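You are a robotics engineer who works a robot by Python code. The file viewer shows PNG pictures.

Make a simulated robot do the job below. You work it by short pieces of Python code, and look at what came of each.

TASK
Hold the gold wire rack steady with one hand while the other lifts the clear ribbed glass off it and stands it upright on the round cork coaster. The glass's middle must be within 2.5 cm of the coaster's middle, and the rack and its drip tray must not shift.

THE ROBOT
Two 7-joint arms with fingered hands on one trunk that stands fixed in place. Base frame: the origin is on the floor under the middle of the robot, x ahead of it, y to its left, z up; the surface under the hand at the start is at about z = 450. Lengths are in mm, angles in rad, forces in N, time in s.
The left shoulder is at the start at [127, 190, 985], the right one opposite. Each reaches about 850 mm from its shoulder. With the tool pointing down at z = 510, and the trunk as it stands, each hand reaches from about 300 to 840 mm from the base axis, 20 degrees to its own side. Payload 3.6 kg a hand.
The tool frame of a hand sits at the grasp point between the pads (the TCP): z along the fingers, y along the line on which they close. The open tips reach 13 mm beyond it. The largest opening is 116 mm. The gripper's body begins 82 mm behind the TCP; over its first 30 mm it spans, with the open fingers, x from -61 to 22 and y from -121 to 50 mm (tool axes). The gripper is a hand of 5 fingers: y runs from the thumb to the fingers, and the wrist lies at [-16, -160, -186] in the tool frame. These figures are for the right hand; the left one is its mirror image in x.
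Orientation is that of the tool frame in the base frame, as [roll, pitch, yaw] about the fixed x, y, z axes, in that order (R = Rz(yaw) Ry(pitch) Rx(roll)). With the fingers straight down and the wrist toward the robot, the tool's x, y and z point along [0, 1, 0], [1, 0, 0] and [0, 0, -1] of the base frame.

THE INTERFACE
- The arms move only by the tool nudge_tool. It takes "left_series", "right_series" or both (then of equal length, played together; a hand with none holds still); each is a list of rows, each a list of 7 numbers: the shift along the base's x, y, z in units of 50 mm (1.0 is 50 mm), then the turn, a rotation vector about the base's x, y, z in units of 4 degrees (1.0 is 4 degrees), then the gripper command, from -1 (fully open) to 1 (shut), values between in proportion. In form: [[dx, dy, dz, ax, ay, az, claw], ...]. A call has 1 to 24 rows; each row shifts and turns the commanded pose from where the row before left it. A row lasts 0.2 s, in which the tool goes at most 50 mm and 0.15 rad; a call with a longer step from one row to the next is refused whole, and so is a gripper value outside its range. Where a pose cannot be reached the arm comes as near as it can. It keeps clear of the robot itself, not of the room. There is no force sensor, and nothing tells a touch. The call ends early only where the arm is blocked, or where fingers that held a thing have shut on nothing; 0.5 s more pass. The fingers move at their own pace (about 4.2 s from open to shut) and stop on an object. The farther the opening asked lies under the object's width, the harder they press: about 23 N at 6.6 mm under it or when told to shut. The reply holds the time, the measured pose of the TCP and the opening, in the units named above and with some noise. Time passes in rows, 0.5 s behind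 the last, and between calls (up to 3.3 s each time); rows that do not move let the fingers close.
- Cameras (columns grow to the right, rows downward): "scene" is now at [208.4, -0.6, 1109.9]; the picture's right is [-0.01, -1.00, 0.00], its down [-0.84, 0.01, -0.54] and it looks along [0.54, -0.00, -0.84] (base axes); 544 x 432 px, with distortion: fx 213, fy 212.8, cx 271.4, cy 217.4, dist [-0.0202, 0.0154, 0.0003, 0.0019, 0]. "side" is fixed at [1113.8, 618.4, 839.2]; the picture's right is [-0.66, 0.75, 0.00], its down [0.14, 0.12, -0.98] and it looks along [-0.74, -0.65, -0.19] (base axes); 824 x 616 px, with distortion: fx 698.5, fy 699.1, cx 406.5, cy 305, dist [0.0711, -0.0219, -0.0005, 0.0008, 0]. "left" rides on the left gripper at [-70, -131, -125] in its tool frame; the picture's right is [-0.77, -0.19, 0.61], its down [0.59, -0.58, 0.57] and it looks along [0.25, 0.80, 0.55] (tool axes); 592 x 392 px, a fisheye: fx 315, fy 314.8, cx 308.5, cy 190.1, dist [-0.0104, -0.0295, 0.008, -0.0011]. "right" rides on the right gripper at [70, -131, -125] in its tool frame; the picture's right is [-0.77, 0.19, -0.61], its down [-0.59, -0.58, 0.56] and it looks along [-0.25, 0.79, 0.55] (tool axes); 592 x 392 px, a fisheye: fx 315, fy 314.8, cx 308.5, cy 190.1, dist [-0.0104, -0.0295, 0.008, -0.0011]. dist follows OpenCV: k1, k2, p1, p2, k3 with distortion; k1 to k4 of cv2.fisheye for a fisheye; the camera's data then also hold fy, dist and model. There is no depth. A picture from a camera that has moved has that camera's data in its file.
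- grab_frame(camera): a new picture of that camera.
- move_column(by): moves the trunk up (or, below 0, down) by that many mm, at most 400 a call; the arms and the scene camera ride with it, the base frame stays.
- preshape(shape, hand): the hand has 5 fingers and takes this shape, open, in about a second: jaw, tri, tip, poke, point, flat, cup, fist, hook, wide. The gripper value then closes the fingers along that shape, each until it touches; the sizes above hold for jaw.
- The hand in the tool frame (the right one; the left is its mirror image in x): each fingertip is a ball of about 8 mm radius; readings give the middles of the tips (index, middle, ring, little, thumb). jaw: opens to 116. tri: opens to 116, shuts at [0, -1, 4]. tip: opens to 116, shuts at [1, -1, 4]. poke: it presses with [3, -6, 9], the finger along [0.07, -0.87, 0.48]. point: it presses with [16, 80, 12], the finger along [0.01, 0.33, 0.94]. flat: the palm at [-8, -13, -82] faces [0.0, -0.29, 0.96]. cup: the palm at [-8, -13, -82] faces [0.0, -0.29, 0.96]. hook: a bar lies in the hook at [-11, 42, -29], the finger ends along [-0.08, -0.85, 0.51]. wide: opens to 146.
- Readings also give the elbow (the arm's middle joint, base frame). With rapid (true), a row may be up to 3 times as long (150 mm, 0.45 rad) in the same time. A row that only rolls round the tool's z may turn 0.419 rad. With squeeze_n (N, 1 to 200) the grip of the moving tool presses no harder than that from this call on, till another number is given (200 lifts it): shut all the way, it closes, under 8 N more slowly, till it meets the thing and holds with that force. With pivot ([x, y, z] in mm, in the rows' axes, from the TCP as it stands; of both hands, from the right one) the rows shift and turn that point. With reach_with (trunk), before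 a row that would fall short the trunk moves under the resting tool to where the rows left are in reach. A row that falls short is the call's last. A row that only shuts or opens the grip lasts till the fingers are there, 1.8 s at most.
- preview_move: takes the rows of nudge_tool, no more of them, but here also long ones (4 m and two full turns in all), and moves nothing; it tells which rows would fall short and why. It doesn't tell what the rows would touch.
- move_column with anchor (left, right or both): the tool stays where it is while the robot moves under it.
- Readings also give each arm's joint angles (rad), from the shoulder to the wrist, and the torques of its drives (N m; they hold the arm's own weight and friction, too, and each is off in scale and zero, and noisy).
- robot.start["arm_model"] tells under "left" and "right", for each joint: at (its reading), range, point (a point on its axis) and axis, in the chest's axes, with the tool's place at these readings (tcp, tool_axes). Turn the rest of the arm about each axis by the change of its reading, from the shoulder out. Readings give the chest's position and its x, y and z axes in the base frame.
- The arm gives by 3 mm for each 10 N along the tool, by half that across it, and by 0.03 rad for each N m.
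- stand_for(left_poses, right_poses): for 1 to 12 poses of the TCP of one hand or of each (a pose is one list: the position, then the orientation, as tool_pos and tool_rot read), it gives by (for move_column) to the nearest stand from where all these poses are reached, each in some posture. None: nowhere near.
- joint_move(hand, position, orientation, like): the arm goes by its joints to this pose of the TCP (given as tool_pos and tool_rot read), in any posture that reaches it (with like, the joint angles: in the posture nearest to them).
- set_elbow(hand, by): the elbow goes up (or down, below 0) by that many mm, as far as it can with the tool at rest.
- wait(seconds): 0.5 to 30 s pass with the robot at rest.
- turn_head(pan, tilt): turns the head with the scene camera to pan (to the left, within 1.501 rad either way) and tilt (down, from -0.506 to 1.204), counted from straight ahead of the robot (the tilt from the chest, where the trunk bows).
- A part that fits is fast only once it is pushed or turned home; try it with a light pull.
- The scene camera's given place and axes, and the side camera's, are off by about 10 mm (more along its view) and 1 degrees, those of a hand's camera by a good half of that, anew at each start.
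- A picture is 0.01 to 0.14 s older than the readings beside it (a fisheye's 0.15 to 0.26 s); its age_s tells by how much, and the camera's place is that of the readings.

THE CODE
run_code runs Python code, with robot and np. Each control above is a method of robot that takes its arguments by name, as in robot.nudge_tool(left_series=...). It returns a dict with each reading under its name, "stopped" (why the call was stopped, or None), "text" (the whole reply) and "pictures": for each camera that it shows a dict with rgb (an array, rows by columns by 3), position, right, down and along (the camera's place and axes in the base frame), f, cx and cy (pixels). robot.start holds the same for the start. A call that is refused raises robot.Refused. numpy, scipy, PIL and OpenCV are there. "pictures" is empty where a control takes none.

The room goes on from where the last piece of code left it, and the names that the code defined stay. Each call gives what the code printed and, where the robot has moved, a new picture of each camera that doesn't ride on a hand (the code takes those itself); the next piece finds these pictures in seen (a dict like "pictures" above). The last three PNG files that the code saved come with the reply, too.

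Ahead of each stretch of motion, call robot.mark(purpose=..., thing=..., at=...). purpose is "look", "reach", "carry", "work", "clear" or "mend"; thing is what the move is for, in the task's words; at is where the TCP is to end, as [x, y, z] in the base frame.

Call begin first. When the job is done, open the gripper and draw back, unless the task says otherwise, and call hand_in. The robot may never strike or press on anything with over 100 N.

Request:
begin()

```text
The code runs in /workdir/runs/start0.
time_s: 0.0
left_tool_pos: [551.5, 233.6, 908.0]
left_tool_rot: [3.141, -0.001, 1.571]
left_grip_width: 115.9
left_shape: jaw
left_fingertips: [[-9.7, 66.2, 4.9], [10.5, 66.2, 4.8], [27.7, 65.2, -0.7], [43.7, 66.3, -18.9], [0.4, -67.3, 3.6]]
left_joint angles: [0.951, 0.925, 0.155, 2.327, 0.867, -2.004, 0.688]
left_joint torques: [9.96, 7.37, 5.24, 1.4, -0.64, 1.08, -0.06]
left_elbow: [317.3, 405.8, 861.8]
right_tool_pos: [581.8, -214.3, 904.2]
right_tool_rot: [3.141, 0.0, 1.572]
right_grip_width: 115.6
right_shape: jaw
right_fingertips: [[8.6, 65.8, 4.6], [-9.9, 66.2, 4.7], [-28.1, 66.0, 0.7], [-43.3, 65.8, -20.0], [0.0, -67.0, 3.6]]
right_joint angles: [1.023, 1.077, -0.075, 2.244, 0.906, -1.806, 0.827]
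right_joint torques: [11.49, 8.14, 5.94, 2.0, -0.9, 0.84, 0.19]
right_elbow: [316.8, -422.7, 901.2]
trunk travel left (down, up): [-180.0, 582.0]
chest position: [89.1, -0.1, 987.4]
chest axes: [[0.9544, -0.0002, -0.2986], [0.0002, 1.0, 0.0], [0.2986, -0.0001, 0.9544]]
head pan, tilt: [-0.007, 1.004]
at 0 s; pictures: scene, side
```

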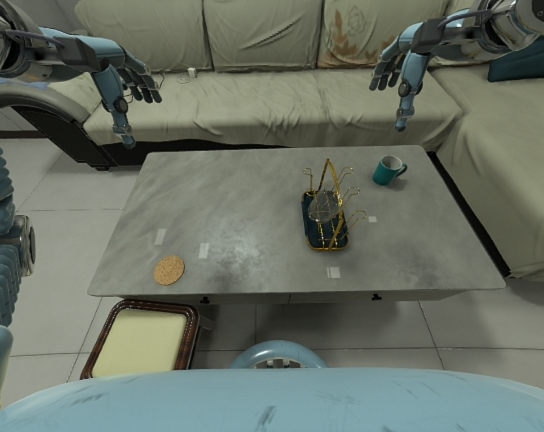

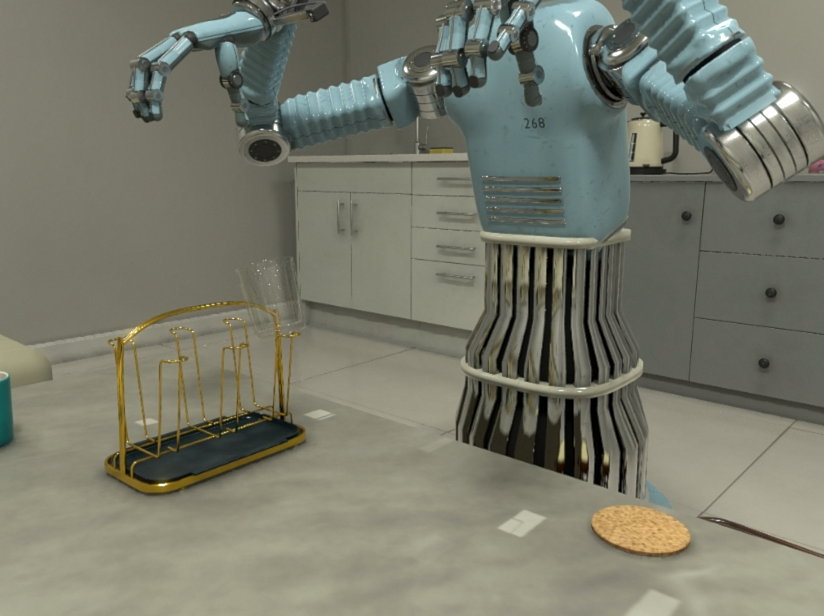

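```python
from PIL import Image
import cv2, json
print(robot.start.keys())
P0={}
for c in ['scene','side','left','right']:
    r=robot.grab_frame(camera=c)
    P0[c]=r['pictures'][c]
    print(c,{k:v for k,v in P0[c].items() if k!='rgb'})
def crop(p,box,s,name):
    im=Image.fromarray(p['rgb']).crop(box)
    im=im.resize((int(im.width*s),int(im.height*s)),Image.BICUBIC); im.save(name)
crop(P0['scene'],(280,140,400,270),8,'a.png')
crop(P0['side'],(80,230,350,510),4,'b.png')
Image.fromarray(np.vstack([P0['left']['rgb'],P0['right']['rgb']])).save('c.png')
print(robot.start['arm_model'])
```

```text
dict_keys(['stopped', 'text', 'time_s', 'left_tool_pos', 'left_tool_rot', 'left_grip_width', 'left_shape', 'left_fingertips', 'left_joint angles', 'left_joint torques', 'left_elbow', 'right_tool_pos', 'right_tool_rot', 'right_grip_width', 'right_shape', 'right_fingertips', 'right_joint angles', 'right_joint torques', 'right_elbow', 'trunk travel left (down, up)', 'chest position', 'chest axes', 'head pan, tilt', 'pictures', 'arm_model'])
scene {'position': array([ 2.0840e+02, -6.0000e-01,  1.1099e+03]), 'right': array([-0.0071, -1.    ,  0.    ]), 'down': array([-0.8437,  0.006 , -0.5367]), 'along': array([ 0.5367, -0.0038, -0.8438]), 'f': 213.0, 'cx': 271.4, 'cy': 217.4, 'fy': 212.8, 'dist': array([-0.0202,  0.0154,  0.0003,  0.0019,  0.    ]), 'model': 'radial', 'age_s': 0.028}
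side {'position': array([1113.8,  618.4,  839.2]), 'right': array([-0.6625,  0.7491,  0.    ]), 'down': array([ 0.1393,  0.1232, -0.9826]), 'along': array([-0.736 , -0.6509, -0.1859]), 'f': 698.5, 'cx': 406.5, 'cy': 305.0, 'fy': 699.1, 'dist': array([ 0.0711, -0.0219, -0.0005,  0.0008,  0.    ]), 'model': 'radial', 'age_s': 0.093}
left {'position': array([ 419.5,  164.4, 1033.7]), 'right': array([-0.1884, -0.7684, -0.6115]), 'down': array([-0.5768,  0.5906, -0.5643]), 'along': array([ 0.7948,  0.2465, -0.5545]), 'f': 315.0, 'cx': 308.5, 'cy': 190.1, 'fy': 314.8, 'dist': array([-0.0104, -0.0295,  0.008 , -0.0011]), 'model': 'fisheye', 'age_s': 0.199}
right {'position': array([ 450.4, -144.1, 1028.5]), 'right': array([ 0.187 , -0.7684,  0.6119]), 'down': array([-0.5771, -0.5901, -0.5646]), 'along': array([ 0.795 , -0.2476, -0.5539]), 'f': 315.0, 'cx': 308.5, 'cy': 190.1, 'fy': 314.8, 'dist': array([-0.0104, -0.0295,  0.008 , -0.0011]), 'model': 'fisheye', 'age_s': 0.241}
{'left': {'at': [0.95208, 0.9252, 0.15516, 2.32583, 0.86708, -2.00399, 0.68714], 'range': [[-1.15192, 2.96706], [-0.40143, 2.56563], [-2.56563, 2.56563], [0.03491, 2.51327], [-2.86234, 2.86234], [-2.00713, 2.00713], [-3.00197, 3.00197]], 'point': [[19.5, 124.6, 0.0], [35.9, 190.1, 8.1], [97.7, 255.5, -17.7], [256.6, 404.0, -53.1], [272.3, 363.1, 33.1], [254.8, 250.4, 192.3], [304.8, 250.4, 169.3]], 'axis': [[0.0001, -0.9553, -0.2955], [0.5797, -0.2407, 0.7785], [-0.6606, -0.6981, 0.2761], [0.5609, -0.7034, -0.4366], [0.0894, 0.5757, -0.8127], [-0.2645, -0.773, -0.5767], [-0.909, 0.0002, 0.4167]], 'slides': [False, False, False, False, False, False, False], 'tcp': [463.3, 234.1, 62.2], 'tool_axes': [[0.0002, 1.0, 0.0], [0.9544, -0.0003, 0.2986], [0.2986, 0.0, -0.9544]]}, 'right': {'at': [1.02276, 1.07617, -0.07522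, 2.24362, 0.9053, -1.80711, 0.82729], 'range': [[-1.15192, 2.96706], [-0.40143, 2.56563], [-2.56563, 2.56563], [0.03491, 2.51327], [-2.86234, 2.86234], [-2.00713, 2.00713], [-3.00197, 3.00197]], 'point': [[19.5, -124.6, 0.0], [36.7, -189.8, 9.2], [93.7, -262.7, -4.6], [243.2, -424.2, -14.4], [273.0, -370.7, 60.3], [285.1, -230.4, 196.5], [335.1, -230.4, 173.6]], 'axis': [[-0.0001, -0.9553, 0.2955], [-0.5206, -0.2523, -0.8157], [0.6092, -0.7791, -0.1479], [-0.5573, -0.5533, 0.619], [0.0615, 0.716, 0.6954], [0.3072, -0.6764, 0.6694], [0.9089, 0.0001, -0.417]], 'slides': [False, False, False, False, False, False, False], 'tcp': [493.5, -214.2, 66.4], 'tool_axes': [[-0.0003, 1.0, -0.0006], [0.9545, 0.0005, 0.2983], [0.2983, -0.0005, -0.9545]]}}
at 0 s; pictures: a.png, b.png, c.png
```

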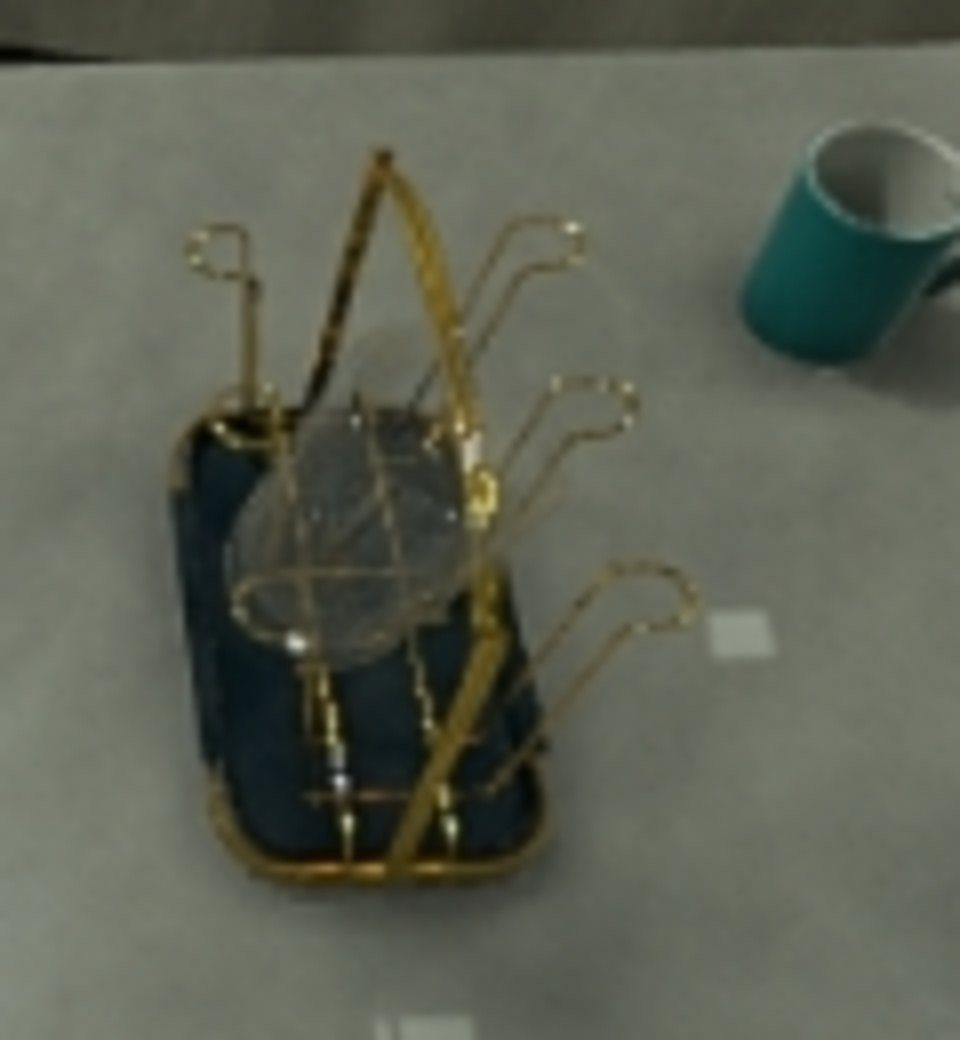

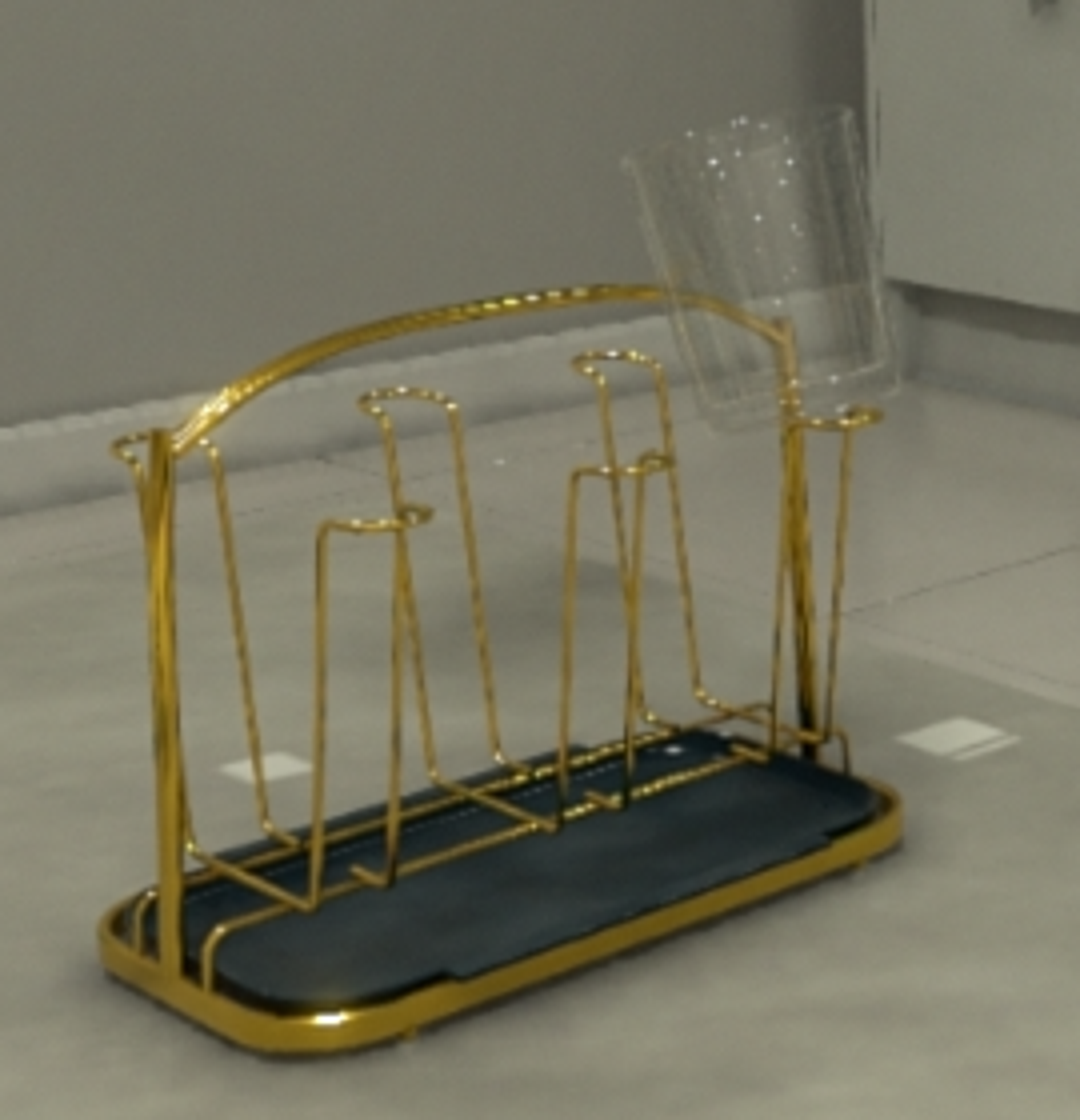

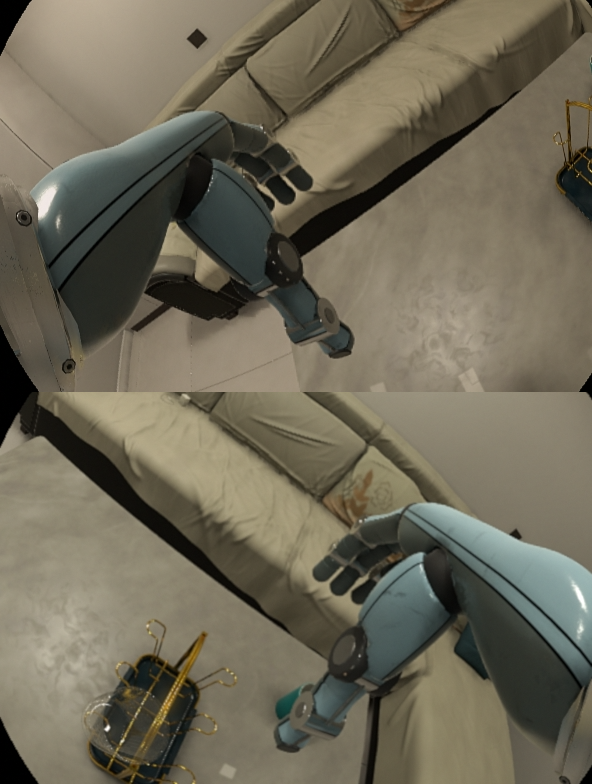

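```python
def avg(c,n=8):
    ims=[]
    for i in range(n):
        p=robot.grab_frame(camera=c)['pictures'][c]; ims.append(p['rgb'].astype(float))
    p=dict(p); p['f32']=np.mean(ims,0); p['rgb']=p['f32'].round().astype(np.uint8); return p
A0={c:avg(c) for c in ['scene','side','left','right']}
def crop(p,box,s,name,gain=1,grid=0,pts=None):
    a=p.get('f32',p['rgb'].astype(float))[box[1]:box[3],box[0]:box[2]]
    if gain!=1:
        m=a.mean(); a=(a-m)*gain+128
    a=cv2.resize(a.astype(np.float32),None,fx=s,fy=s,interpolation=cv2.INTER_CUBIC)
    a=np.ascontiguousarray(np.clip(a,0,255).astype(np.uint8))
    if grid:
        for x in range((box[0]//grid+1)*grid,box[2],grid):
            X=int((x-box[0]+.5)*s); cv2.line(a,(X,0),(X,8),(255,0,0),1); cv2.putText(a,str(x),(X-12,22),0,.4,(255,255,0),1)
        for y in range((box[1]//grid+1)*grid,box[3],grid):
            Y=int((y-box[1]+.5)*s); cv2.line(a,(0,Y),(8,Y),(255,0,0),1); cv2.putText(a,str(y),(10,Y+4),0,.4,(255,255,0),1)
    if pts is not None:
        for q in pts:
            cv2.circle(a,(int((q[0]-box[0]+.5)*s),int((q[1]-box[1]+.5)*s)),2,(255,0,0),-1)
    Image.fromarray(a).save(name)
crop(A0['side'],(220,245,320,350),10,'a.png',2.5,10)
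crop(A0['right'],(70,210,250,392),6,'b.png',1.5,10)
crop(A0['scene'],(295,175,355,235),16,'c.png',2,10)
```

```text
at 0 s; pictures: a.png, b.png, c.png
```

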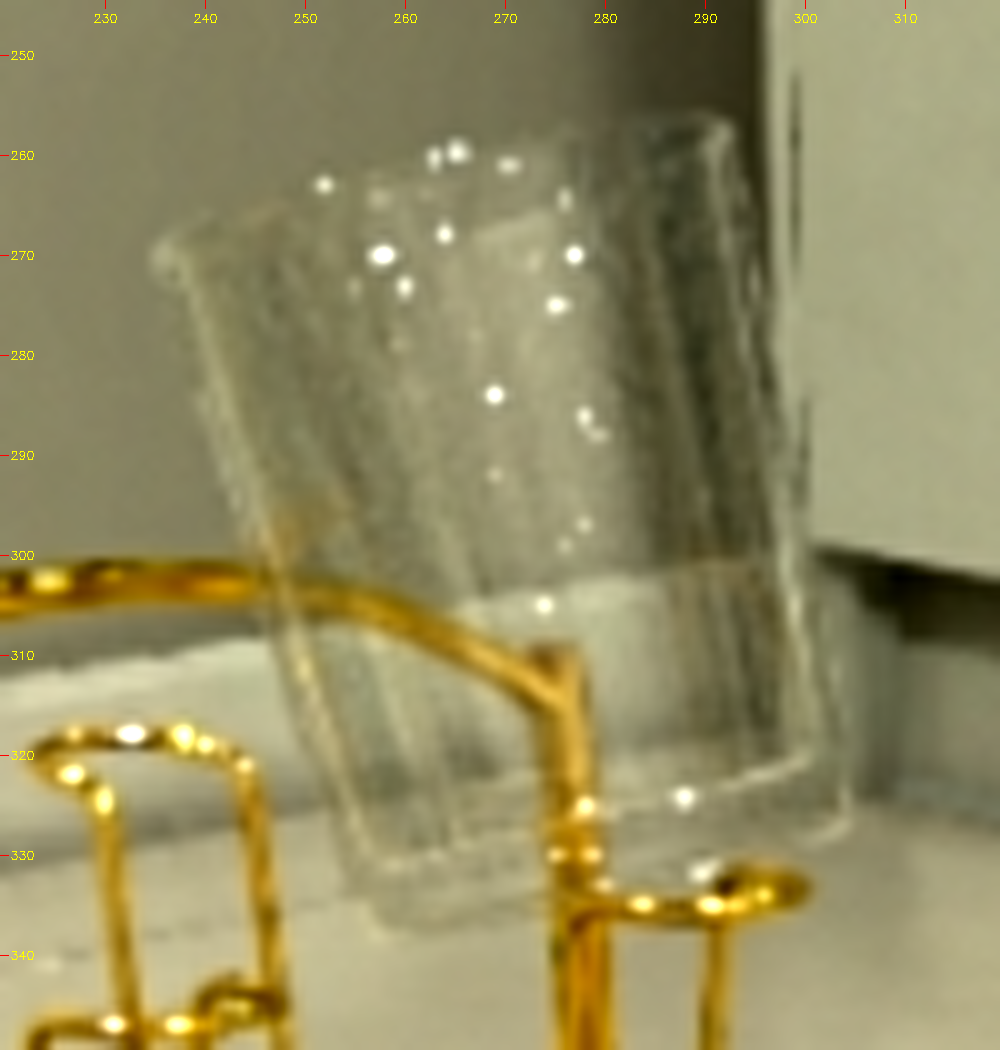

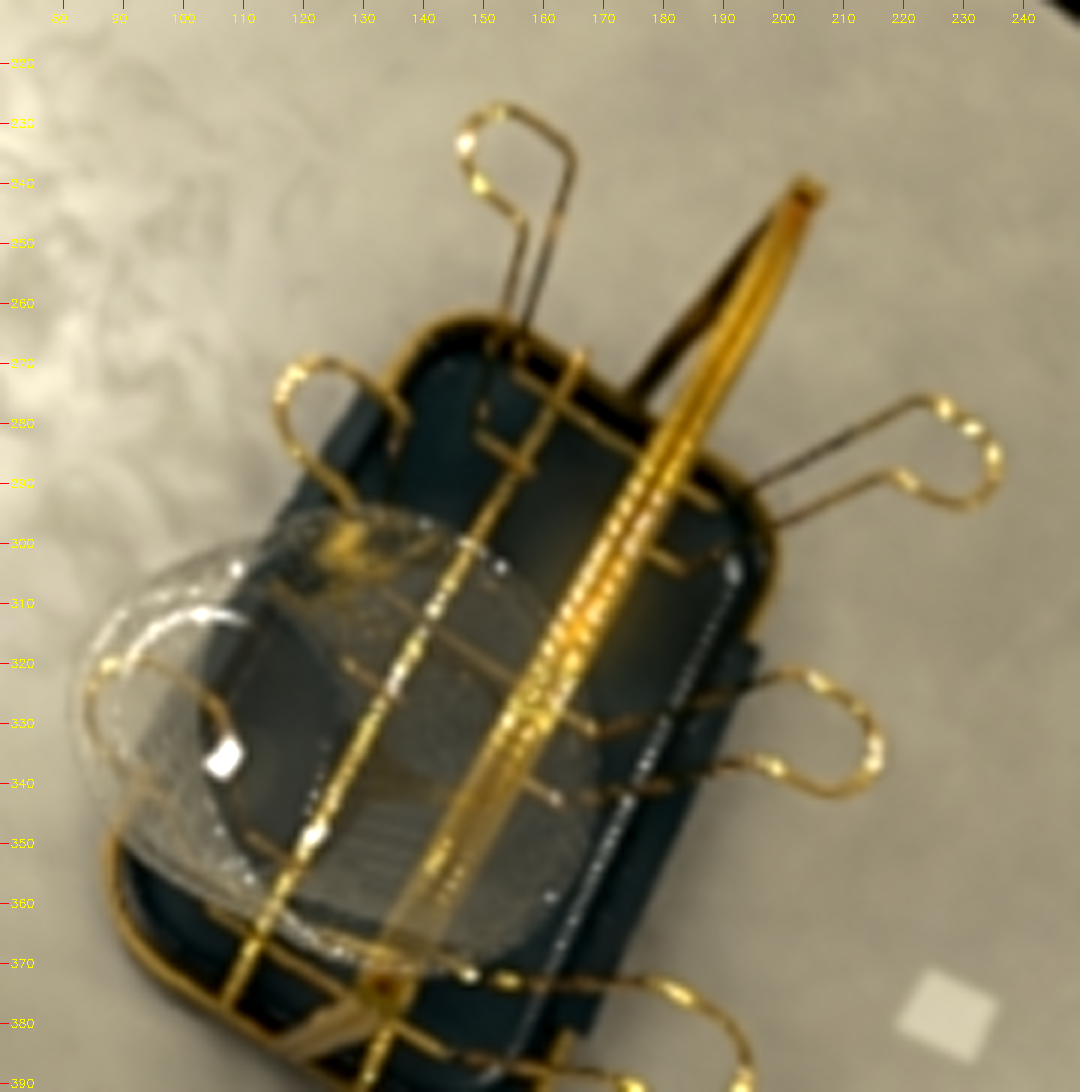

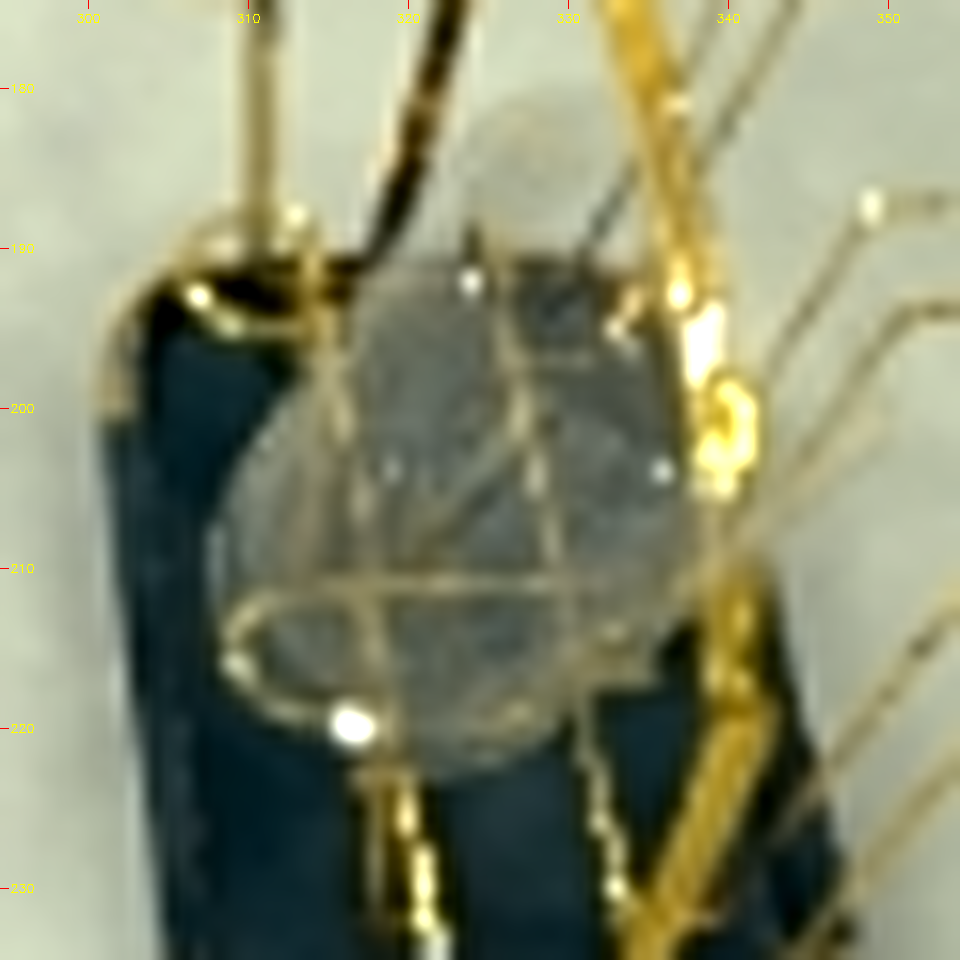

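```python
from scipy.spatial.transform import Rotation as Rot
from scipy.optimize import least_squares
np.set_printoptions(precision=3,suppress=True,linewidth=150)
def camR(p):
    R=np.array([p['right'],p['down'],p['along']],float)
    u,s,vt=np.linalg.svd(R); return u@vt
def Kmat(p): return np.array([[p['f'],0,p['cx']],[0,p['fy'],p['cy']],[0,0,1.]])
def proj(p,X):
    X=np.atleast_2d(np.array(X,float)); c=(X-p['position'])@camR(p).T
    d=p['dist']
    if p['model']=='fisheye':
        r=np.hypot(c[:,0],c[:,1]); th=np.arctan2(r,c[:,2])
        td=th*(1+d[0]*th**2+d[1]*th**4+d[2]*th**6+d[3]*th**8)
        x=c[:,0]/r*td; y=c[:,1]/r*td
    else:
        a=c[:,0]/c[:,2]; b=c[:,1]/c[:,2]; r2=a*a+b*b
        k=1+d[0]*r2+d[1]*r2**2+d[4]*r2**3
        x=a*k+2*d[2]*a*b+d[3]*(r2+2*a*a); y=b*k+d[2]*(r2+2*b*b)+2*d[3]*a*b
    return np.stack([p['f']*x+p['cx'],p['fy']*y+p['cy']],1)
def ray(p,uv):
    q=np.array(uv,float).reshape(1,1,2)
    if p['model']=='fisheye': n=cv2.fisheye.undistortPoints(q,Kmat(p),np.array(p['dist'],float))
    else: n=cv2.undistortPoints(q,Kmat(p),np.array(p['dist'],float))
    v=camR(p).T@np.array([n[0,0,0],n[0,0,1],1]); return v/np.linalg.norm(v)
def onz(p,uv,z):
    v=ray(p,uv); return p['position']+v*(z-p['position'][2])/v[2]
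def tri(obs):
    A=np.zeros((3,3)); b=np.zeros(3)
    for p,uv in obs:
        v=ray(p,uv); M=np.eye(3)-np.outer(v,v); A+=M; b+=M@p['position']
    X=np.linalg.solve(A,b); return X,[ (proj(p,X)[0]-uv).round(1) for p,uv in obs]
crop(A0['side'],(95,290,345,505),5,'a.png',1.3,10)
crop(A0['scene'],(292,150,392,285),9,'b.png',1.5,10)
crop(A0['left'],(530,85,592,230),8,'c.png',1.5,10)
```

```text
at 0 s; pictures: a.png, b.png, c.png
```

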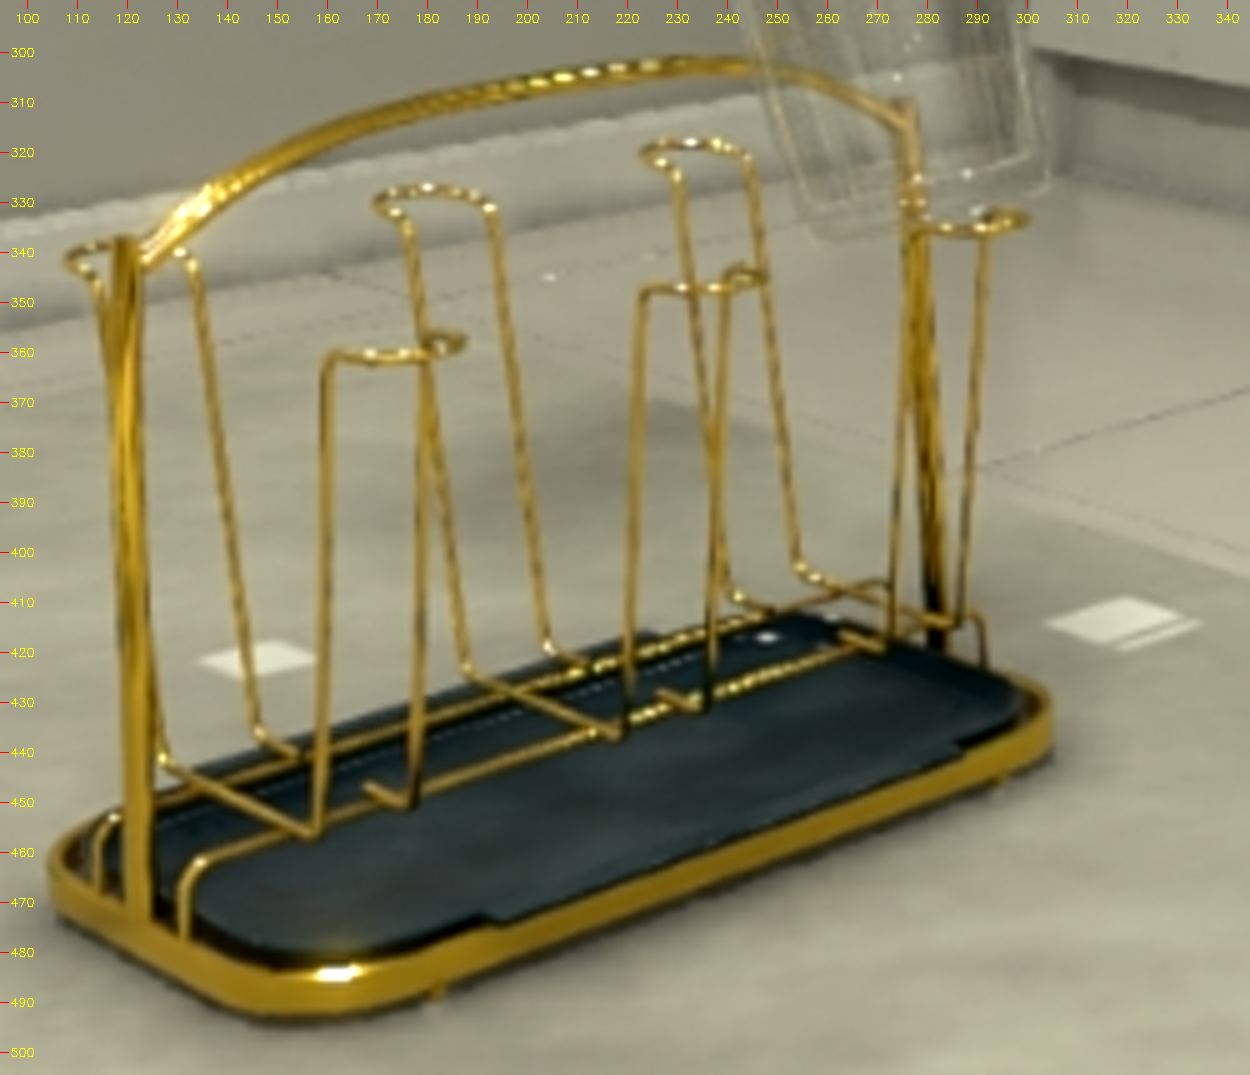

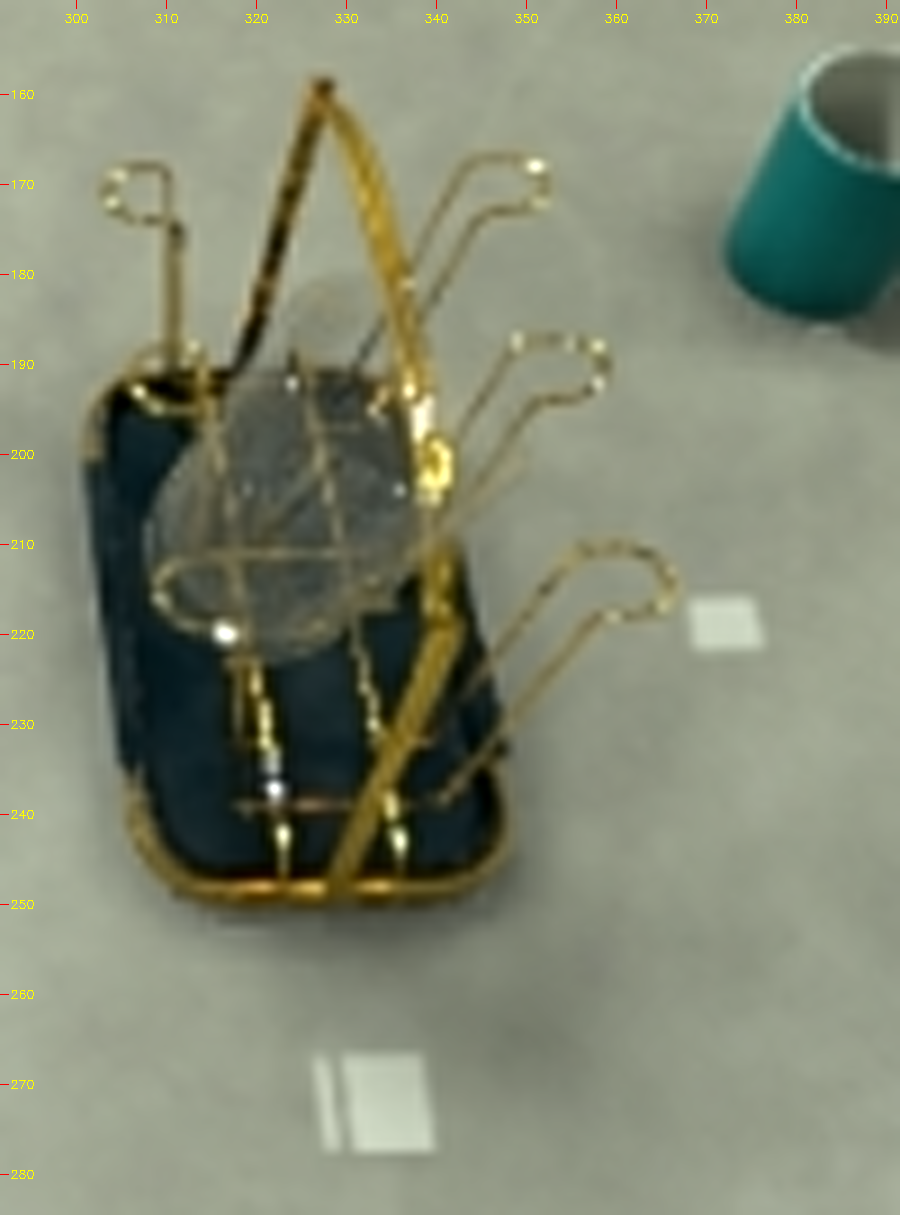

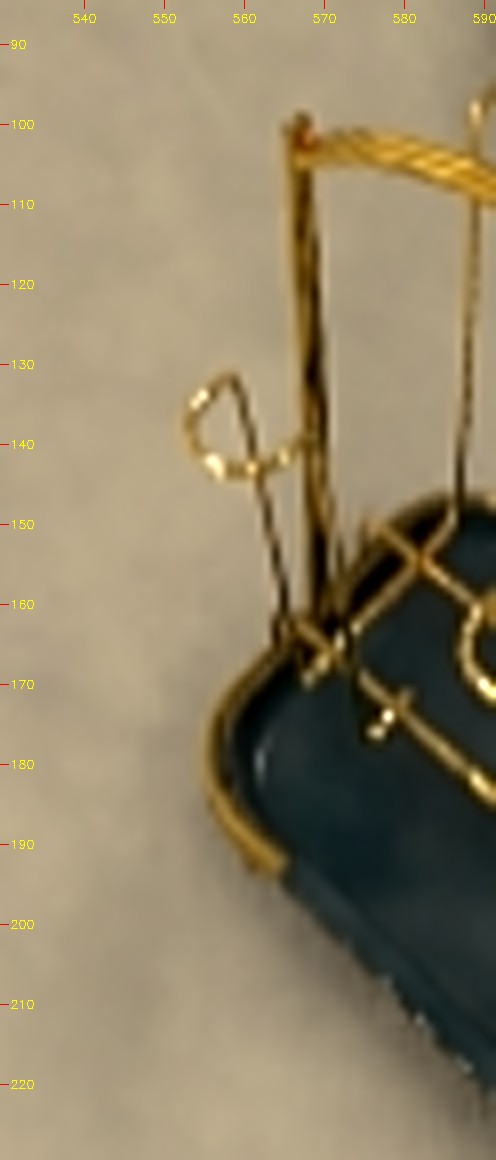

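```python
crop(A0['side'],(480,480,720,616),5,'a.png',1.3,10)
crop(A0['scene'],(140,220,220,300),12,'b.png',1.5,10)
crop(A0['left'],(350,340,500,392),7,'c.png',1.5,10)
```

```text
at 0 s; pictures: a.png, b.png, c.png
```

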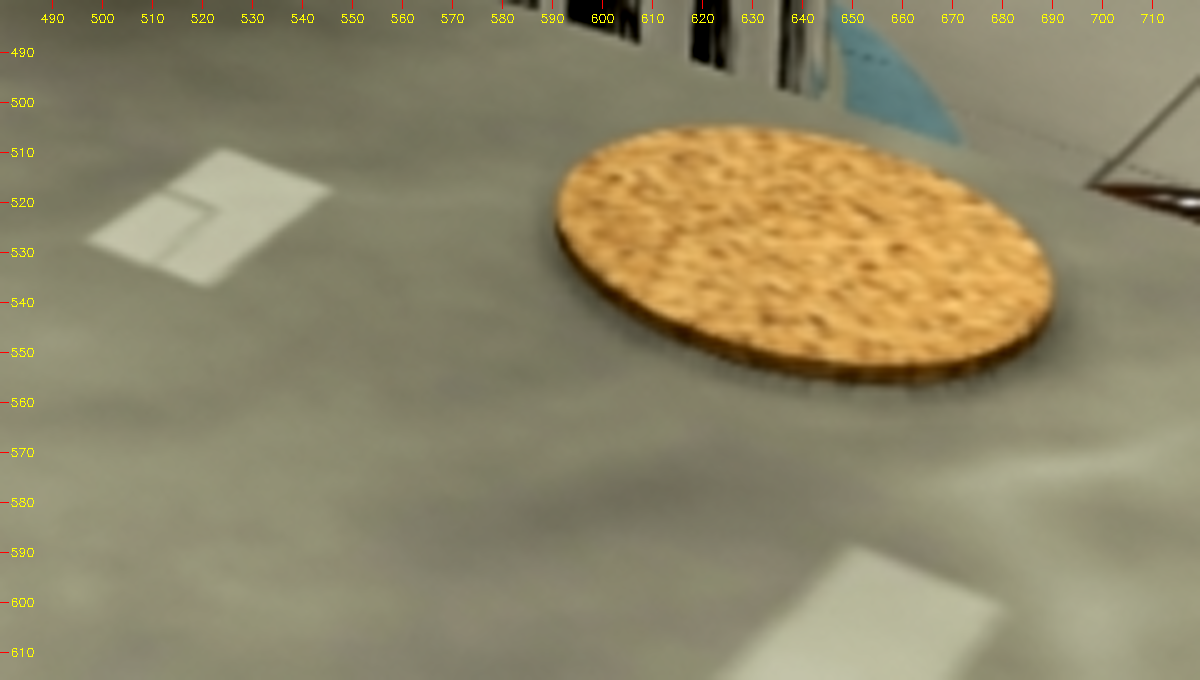

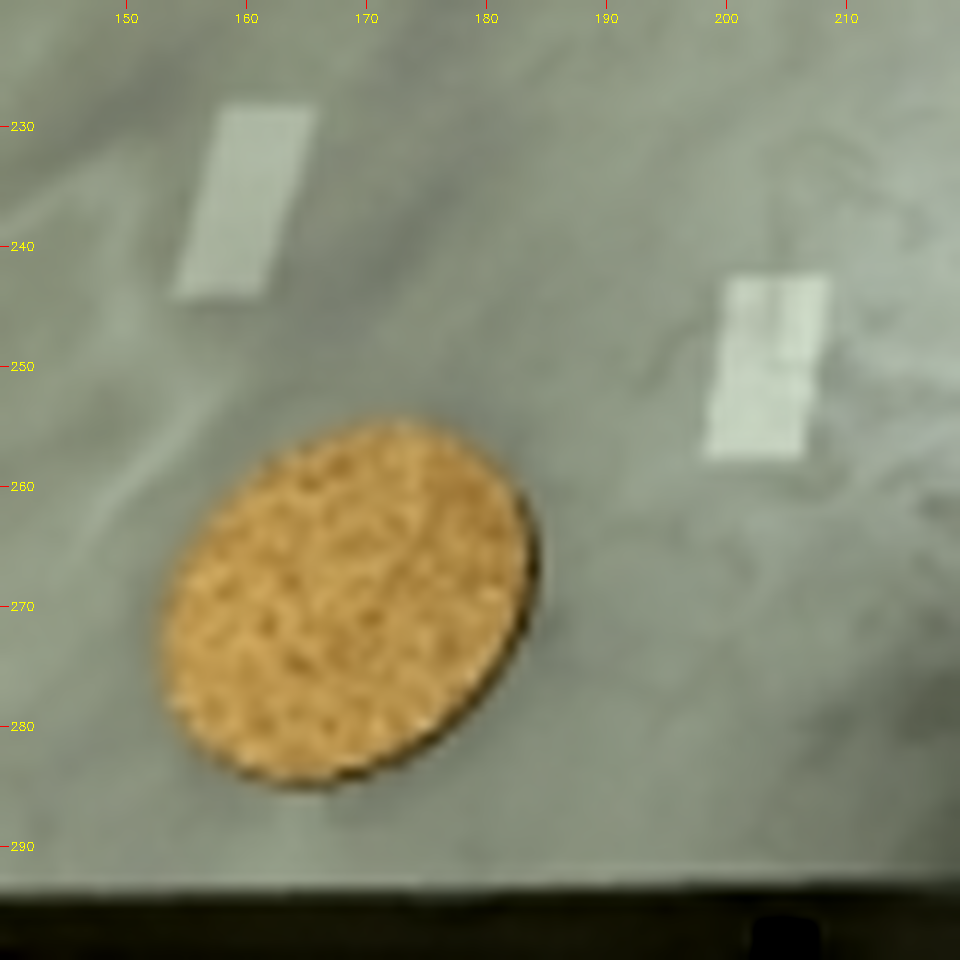

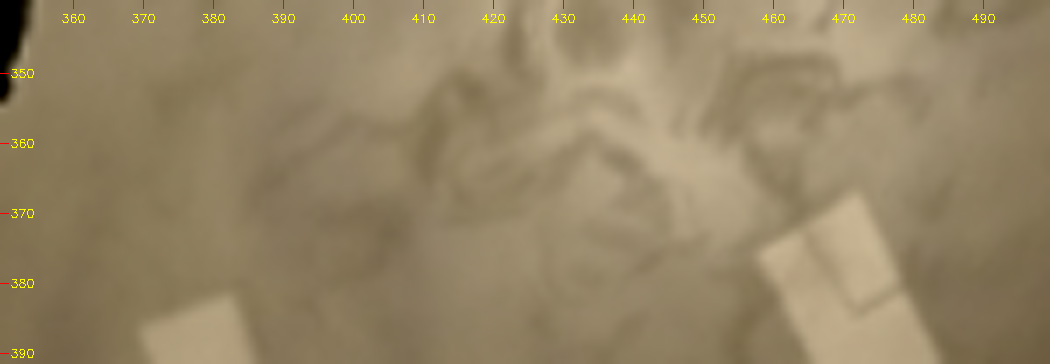

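```python
def Z(b,s): return lambda X,Y: np.array([b[0]+X/s-.5,b[1]+Y/s-.5])
sc1=Z((140,220),12); sd1=Z((480,480),5); l1=Z((350,340),7); sc2=Z((292,150),9); sd2=Z((95,290),5); r2=Z((70,210),6); l2=Z((530,85),8)
OBS={
'A_fl':{'scene':sc1(725,275),'side':sd1(208,288),'left':l1(755,254)},
'A_fr':{'scene':sc1(832,273),'side':sd1(85,239),'left':l1(858,191)},
'A_nr':{'scene':sc1(805,459),'side':sd1(222,148)},
'A_nl':{'scene':sc1(703,460),'side':sd1(334,190)},
'B_fl':{'scene':sc1(220,104),'left':l1(137,327)},
'B_fr':{'scene':sc1(318,104),'left':l1(233,293)},
'B_nr':{'scene':sc1(264,297),'side':sd1(853,544)},
'B_nl':{'scene':sc1(173,298),'side':sd1(1005,606)},
'C_fl':{'scene':sc2(688,597),'side':sd2(247,681),'right':r2(930,967)},
'C_fr':{'scene':sc2(753,596),'side':sd2(197,660),'right':r2(1001,1005)},
'C_nr':{'scene':sc2(766,649),'side':sd2(272,640),'right':r2(972,1064)},
'C_nl':{'scene':sc2(697,650),'right':r2(896,1026)},
'D_fr':{'scene':sc2(421,1053),'side':sd2(1042,622)},
'D_nr':{'scene':sc2(437,1152),'side':sd2(1127,596)},
'D_nl':{'scene':sc2(325,1152),'side':sd2(1204,623)},
'D_fl':{'scene':sc2(313,1055),'side':sd2(1122,651)},
'post_far':{'scene':sc2(322,85),'side':sd2(125,238),'right':r2(804,193),'left':l2(301,125)},
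'post_near':{'scene':sc2(445,620),'side':sd2(903,98),'right':r2(383,985)},
'pFL_far':{'scene':sc2(167,167),'side':sd2(329,355),'right':r2(573,155),'left':l2(232,374)},
'pFR_near':{'scene':sc2(485,210),'side':sd2(194,260),'right':r2(890,477)},
'pMR_near':{'scene':sc2(535,402),'side':sd2(493,208),'right':r2(750,762)},
}
for k,o in OBS.items():
    X,e=tri([(A0[c],uv) for c,uv in o.items()]); print(k,X.round(1),e)
S=robot.start
def pose(r,h): return np.array(r[h+'_tool_pos'],float),Rot.from_euler('xyz',r[h+'_tool_rot']).as_matrix()
def tips(r,h):
    p,R=pose(r,h); return p+np.array(r[h+'_fingertips'])@R.T
T=np.vstack([tips(S,'left'),tips(S,'right')])
crop(A0['side'],(110,0,570,150),3,'a.png',1.3,20,proj(A0['side'],T))
crop(A0['scene'],(90,50,440,160),4,'b.png',1.3,20,proj(A0['scene'],T))
crop(A0['left'],(220,110,380,380),3,'c1.png',1.3,20,proj(A0['left'],T[:5]))
crop(A0['right'],(250,110,410,380),3,'c2.png',1.3,20,proj(A0['right'],T[5:]))
Image.fromarray(np.hstack([np.array(Image.open('c1.png')),np.array(Image.open('c2.png'))])).save('c.png')
import os; os.remove('c1.png'); os.remove('c2.png')
```

```text
A_fl [523.6 252.2 458.9] [array([-3.9,  0.1]), array([-3.9,  1.6]), array([ 4.9, -2. ])]
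A_fr [524.2 221.8 459.1] [array([-3.8,  0. ]), array([-3.6,  1.7]), array([ 5.1, -2.2])]
A_nr [465.3 214.9 457.7] [array([-2.2,  1.2]), array([-6.8, -0.2])]
A_nl [465.3 243.4 457.2] [array([-2.4,  1.2]), array([-7.5,  0. ])]
B_fl [608.2 442.2 404. ] [array([-2.9,  0.8]), array([ 3.4, -3.3])]
B_fr [603.6 406.3 410.9] [array([-2.9,  0.9]), array([ 3.3, -3.6])]
B_nr [516.6 380.9 453.8] [array([-3.1,  1. ]), array([-11.,   1.])]
B_nl [516.8 408.1 453.3] [array([-3.4,  0.9]), array([-12.1,   1.4])]
C_fl [ 622.  -347.6  465.6] [array([-1.1,  0.1]), array([-2.2, -1. ]), array([0.1, 1.5])]
C_fr [ 622.1 -374.6  465.3] [array([-0.9,  0.2]), array([-1.3, -0.8]), array([0.4, 0.9])]
C_nr [ 598.3 -372.8  465.1] [array([-1.1, -0. ]), array([-0.9, -0.5]), array([0.8, 1.2])]
C_nl [ 599.4 -346.   464.8] [array([-1. , -0.3]), array([1.3, 1.4])]
D_fr [ 431.9 -208.4  465. ] [array([-0.8,  0.9]), array([-2.2, -1. ])]
D_nr [ 397.2 -207.7  464.7] [array([-0.9,  0.9]), array([-2.3, -1. ])]
D_nl [ 397.9 -170.1  464.3] [array([-0.9,  0.9]), array([-2.2, -0.8])]
D_fl [ 431.7 -170.9  464.3] [array([-0.9,  0.9]), array([-2.3, -1. ])]
post_far [ 727.6 -178.5  642.2] [array([-0.9, -0.8]), array([0.3, 2.8]), array([-1.8,  1.4]), array([ 1., -3.])]
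post_near [ 501.1 -180.   646.3] [array([-0.8, -0.7]), array([-2.2, -0. ]), array([-1.6,  2.9])]
pFL_far [ 709.6 -124.4  619.9] [array([-1.2, -0.7]), array([-1.1,  2.5]), array([-2.7,  1.6]), array([ 1.5, -3.6])]
pFR_near [ 683.9 -235.   623.4] [array([-0.2, -0.5]), array([-0.9, -0.2]), array([-0.7,  1.5])]
pMR_near [ 598.5 -233.9  622.7] [array([-0.5, -0.4]), array([-0.8, -0.2]), array([-0.1,  1.6])]
at 0 s; pictures: a.png, b.png, c.png
```

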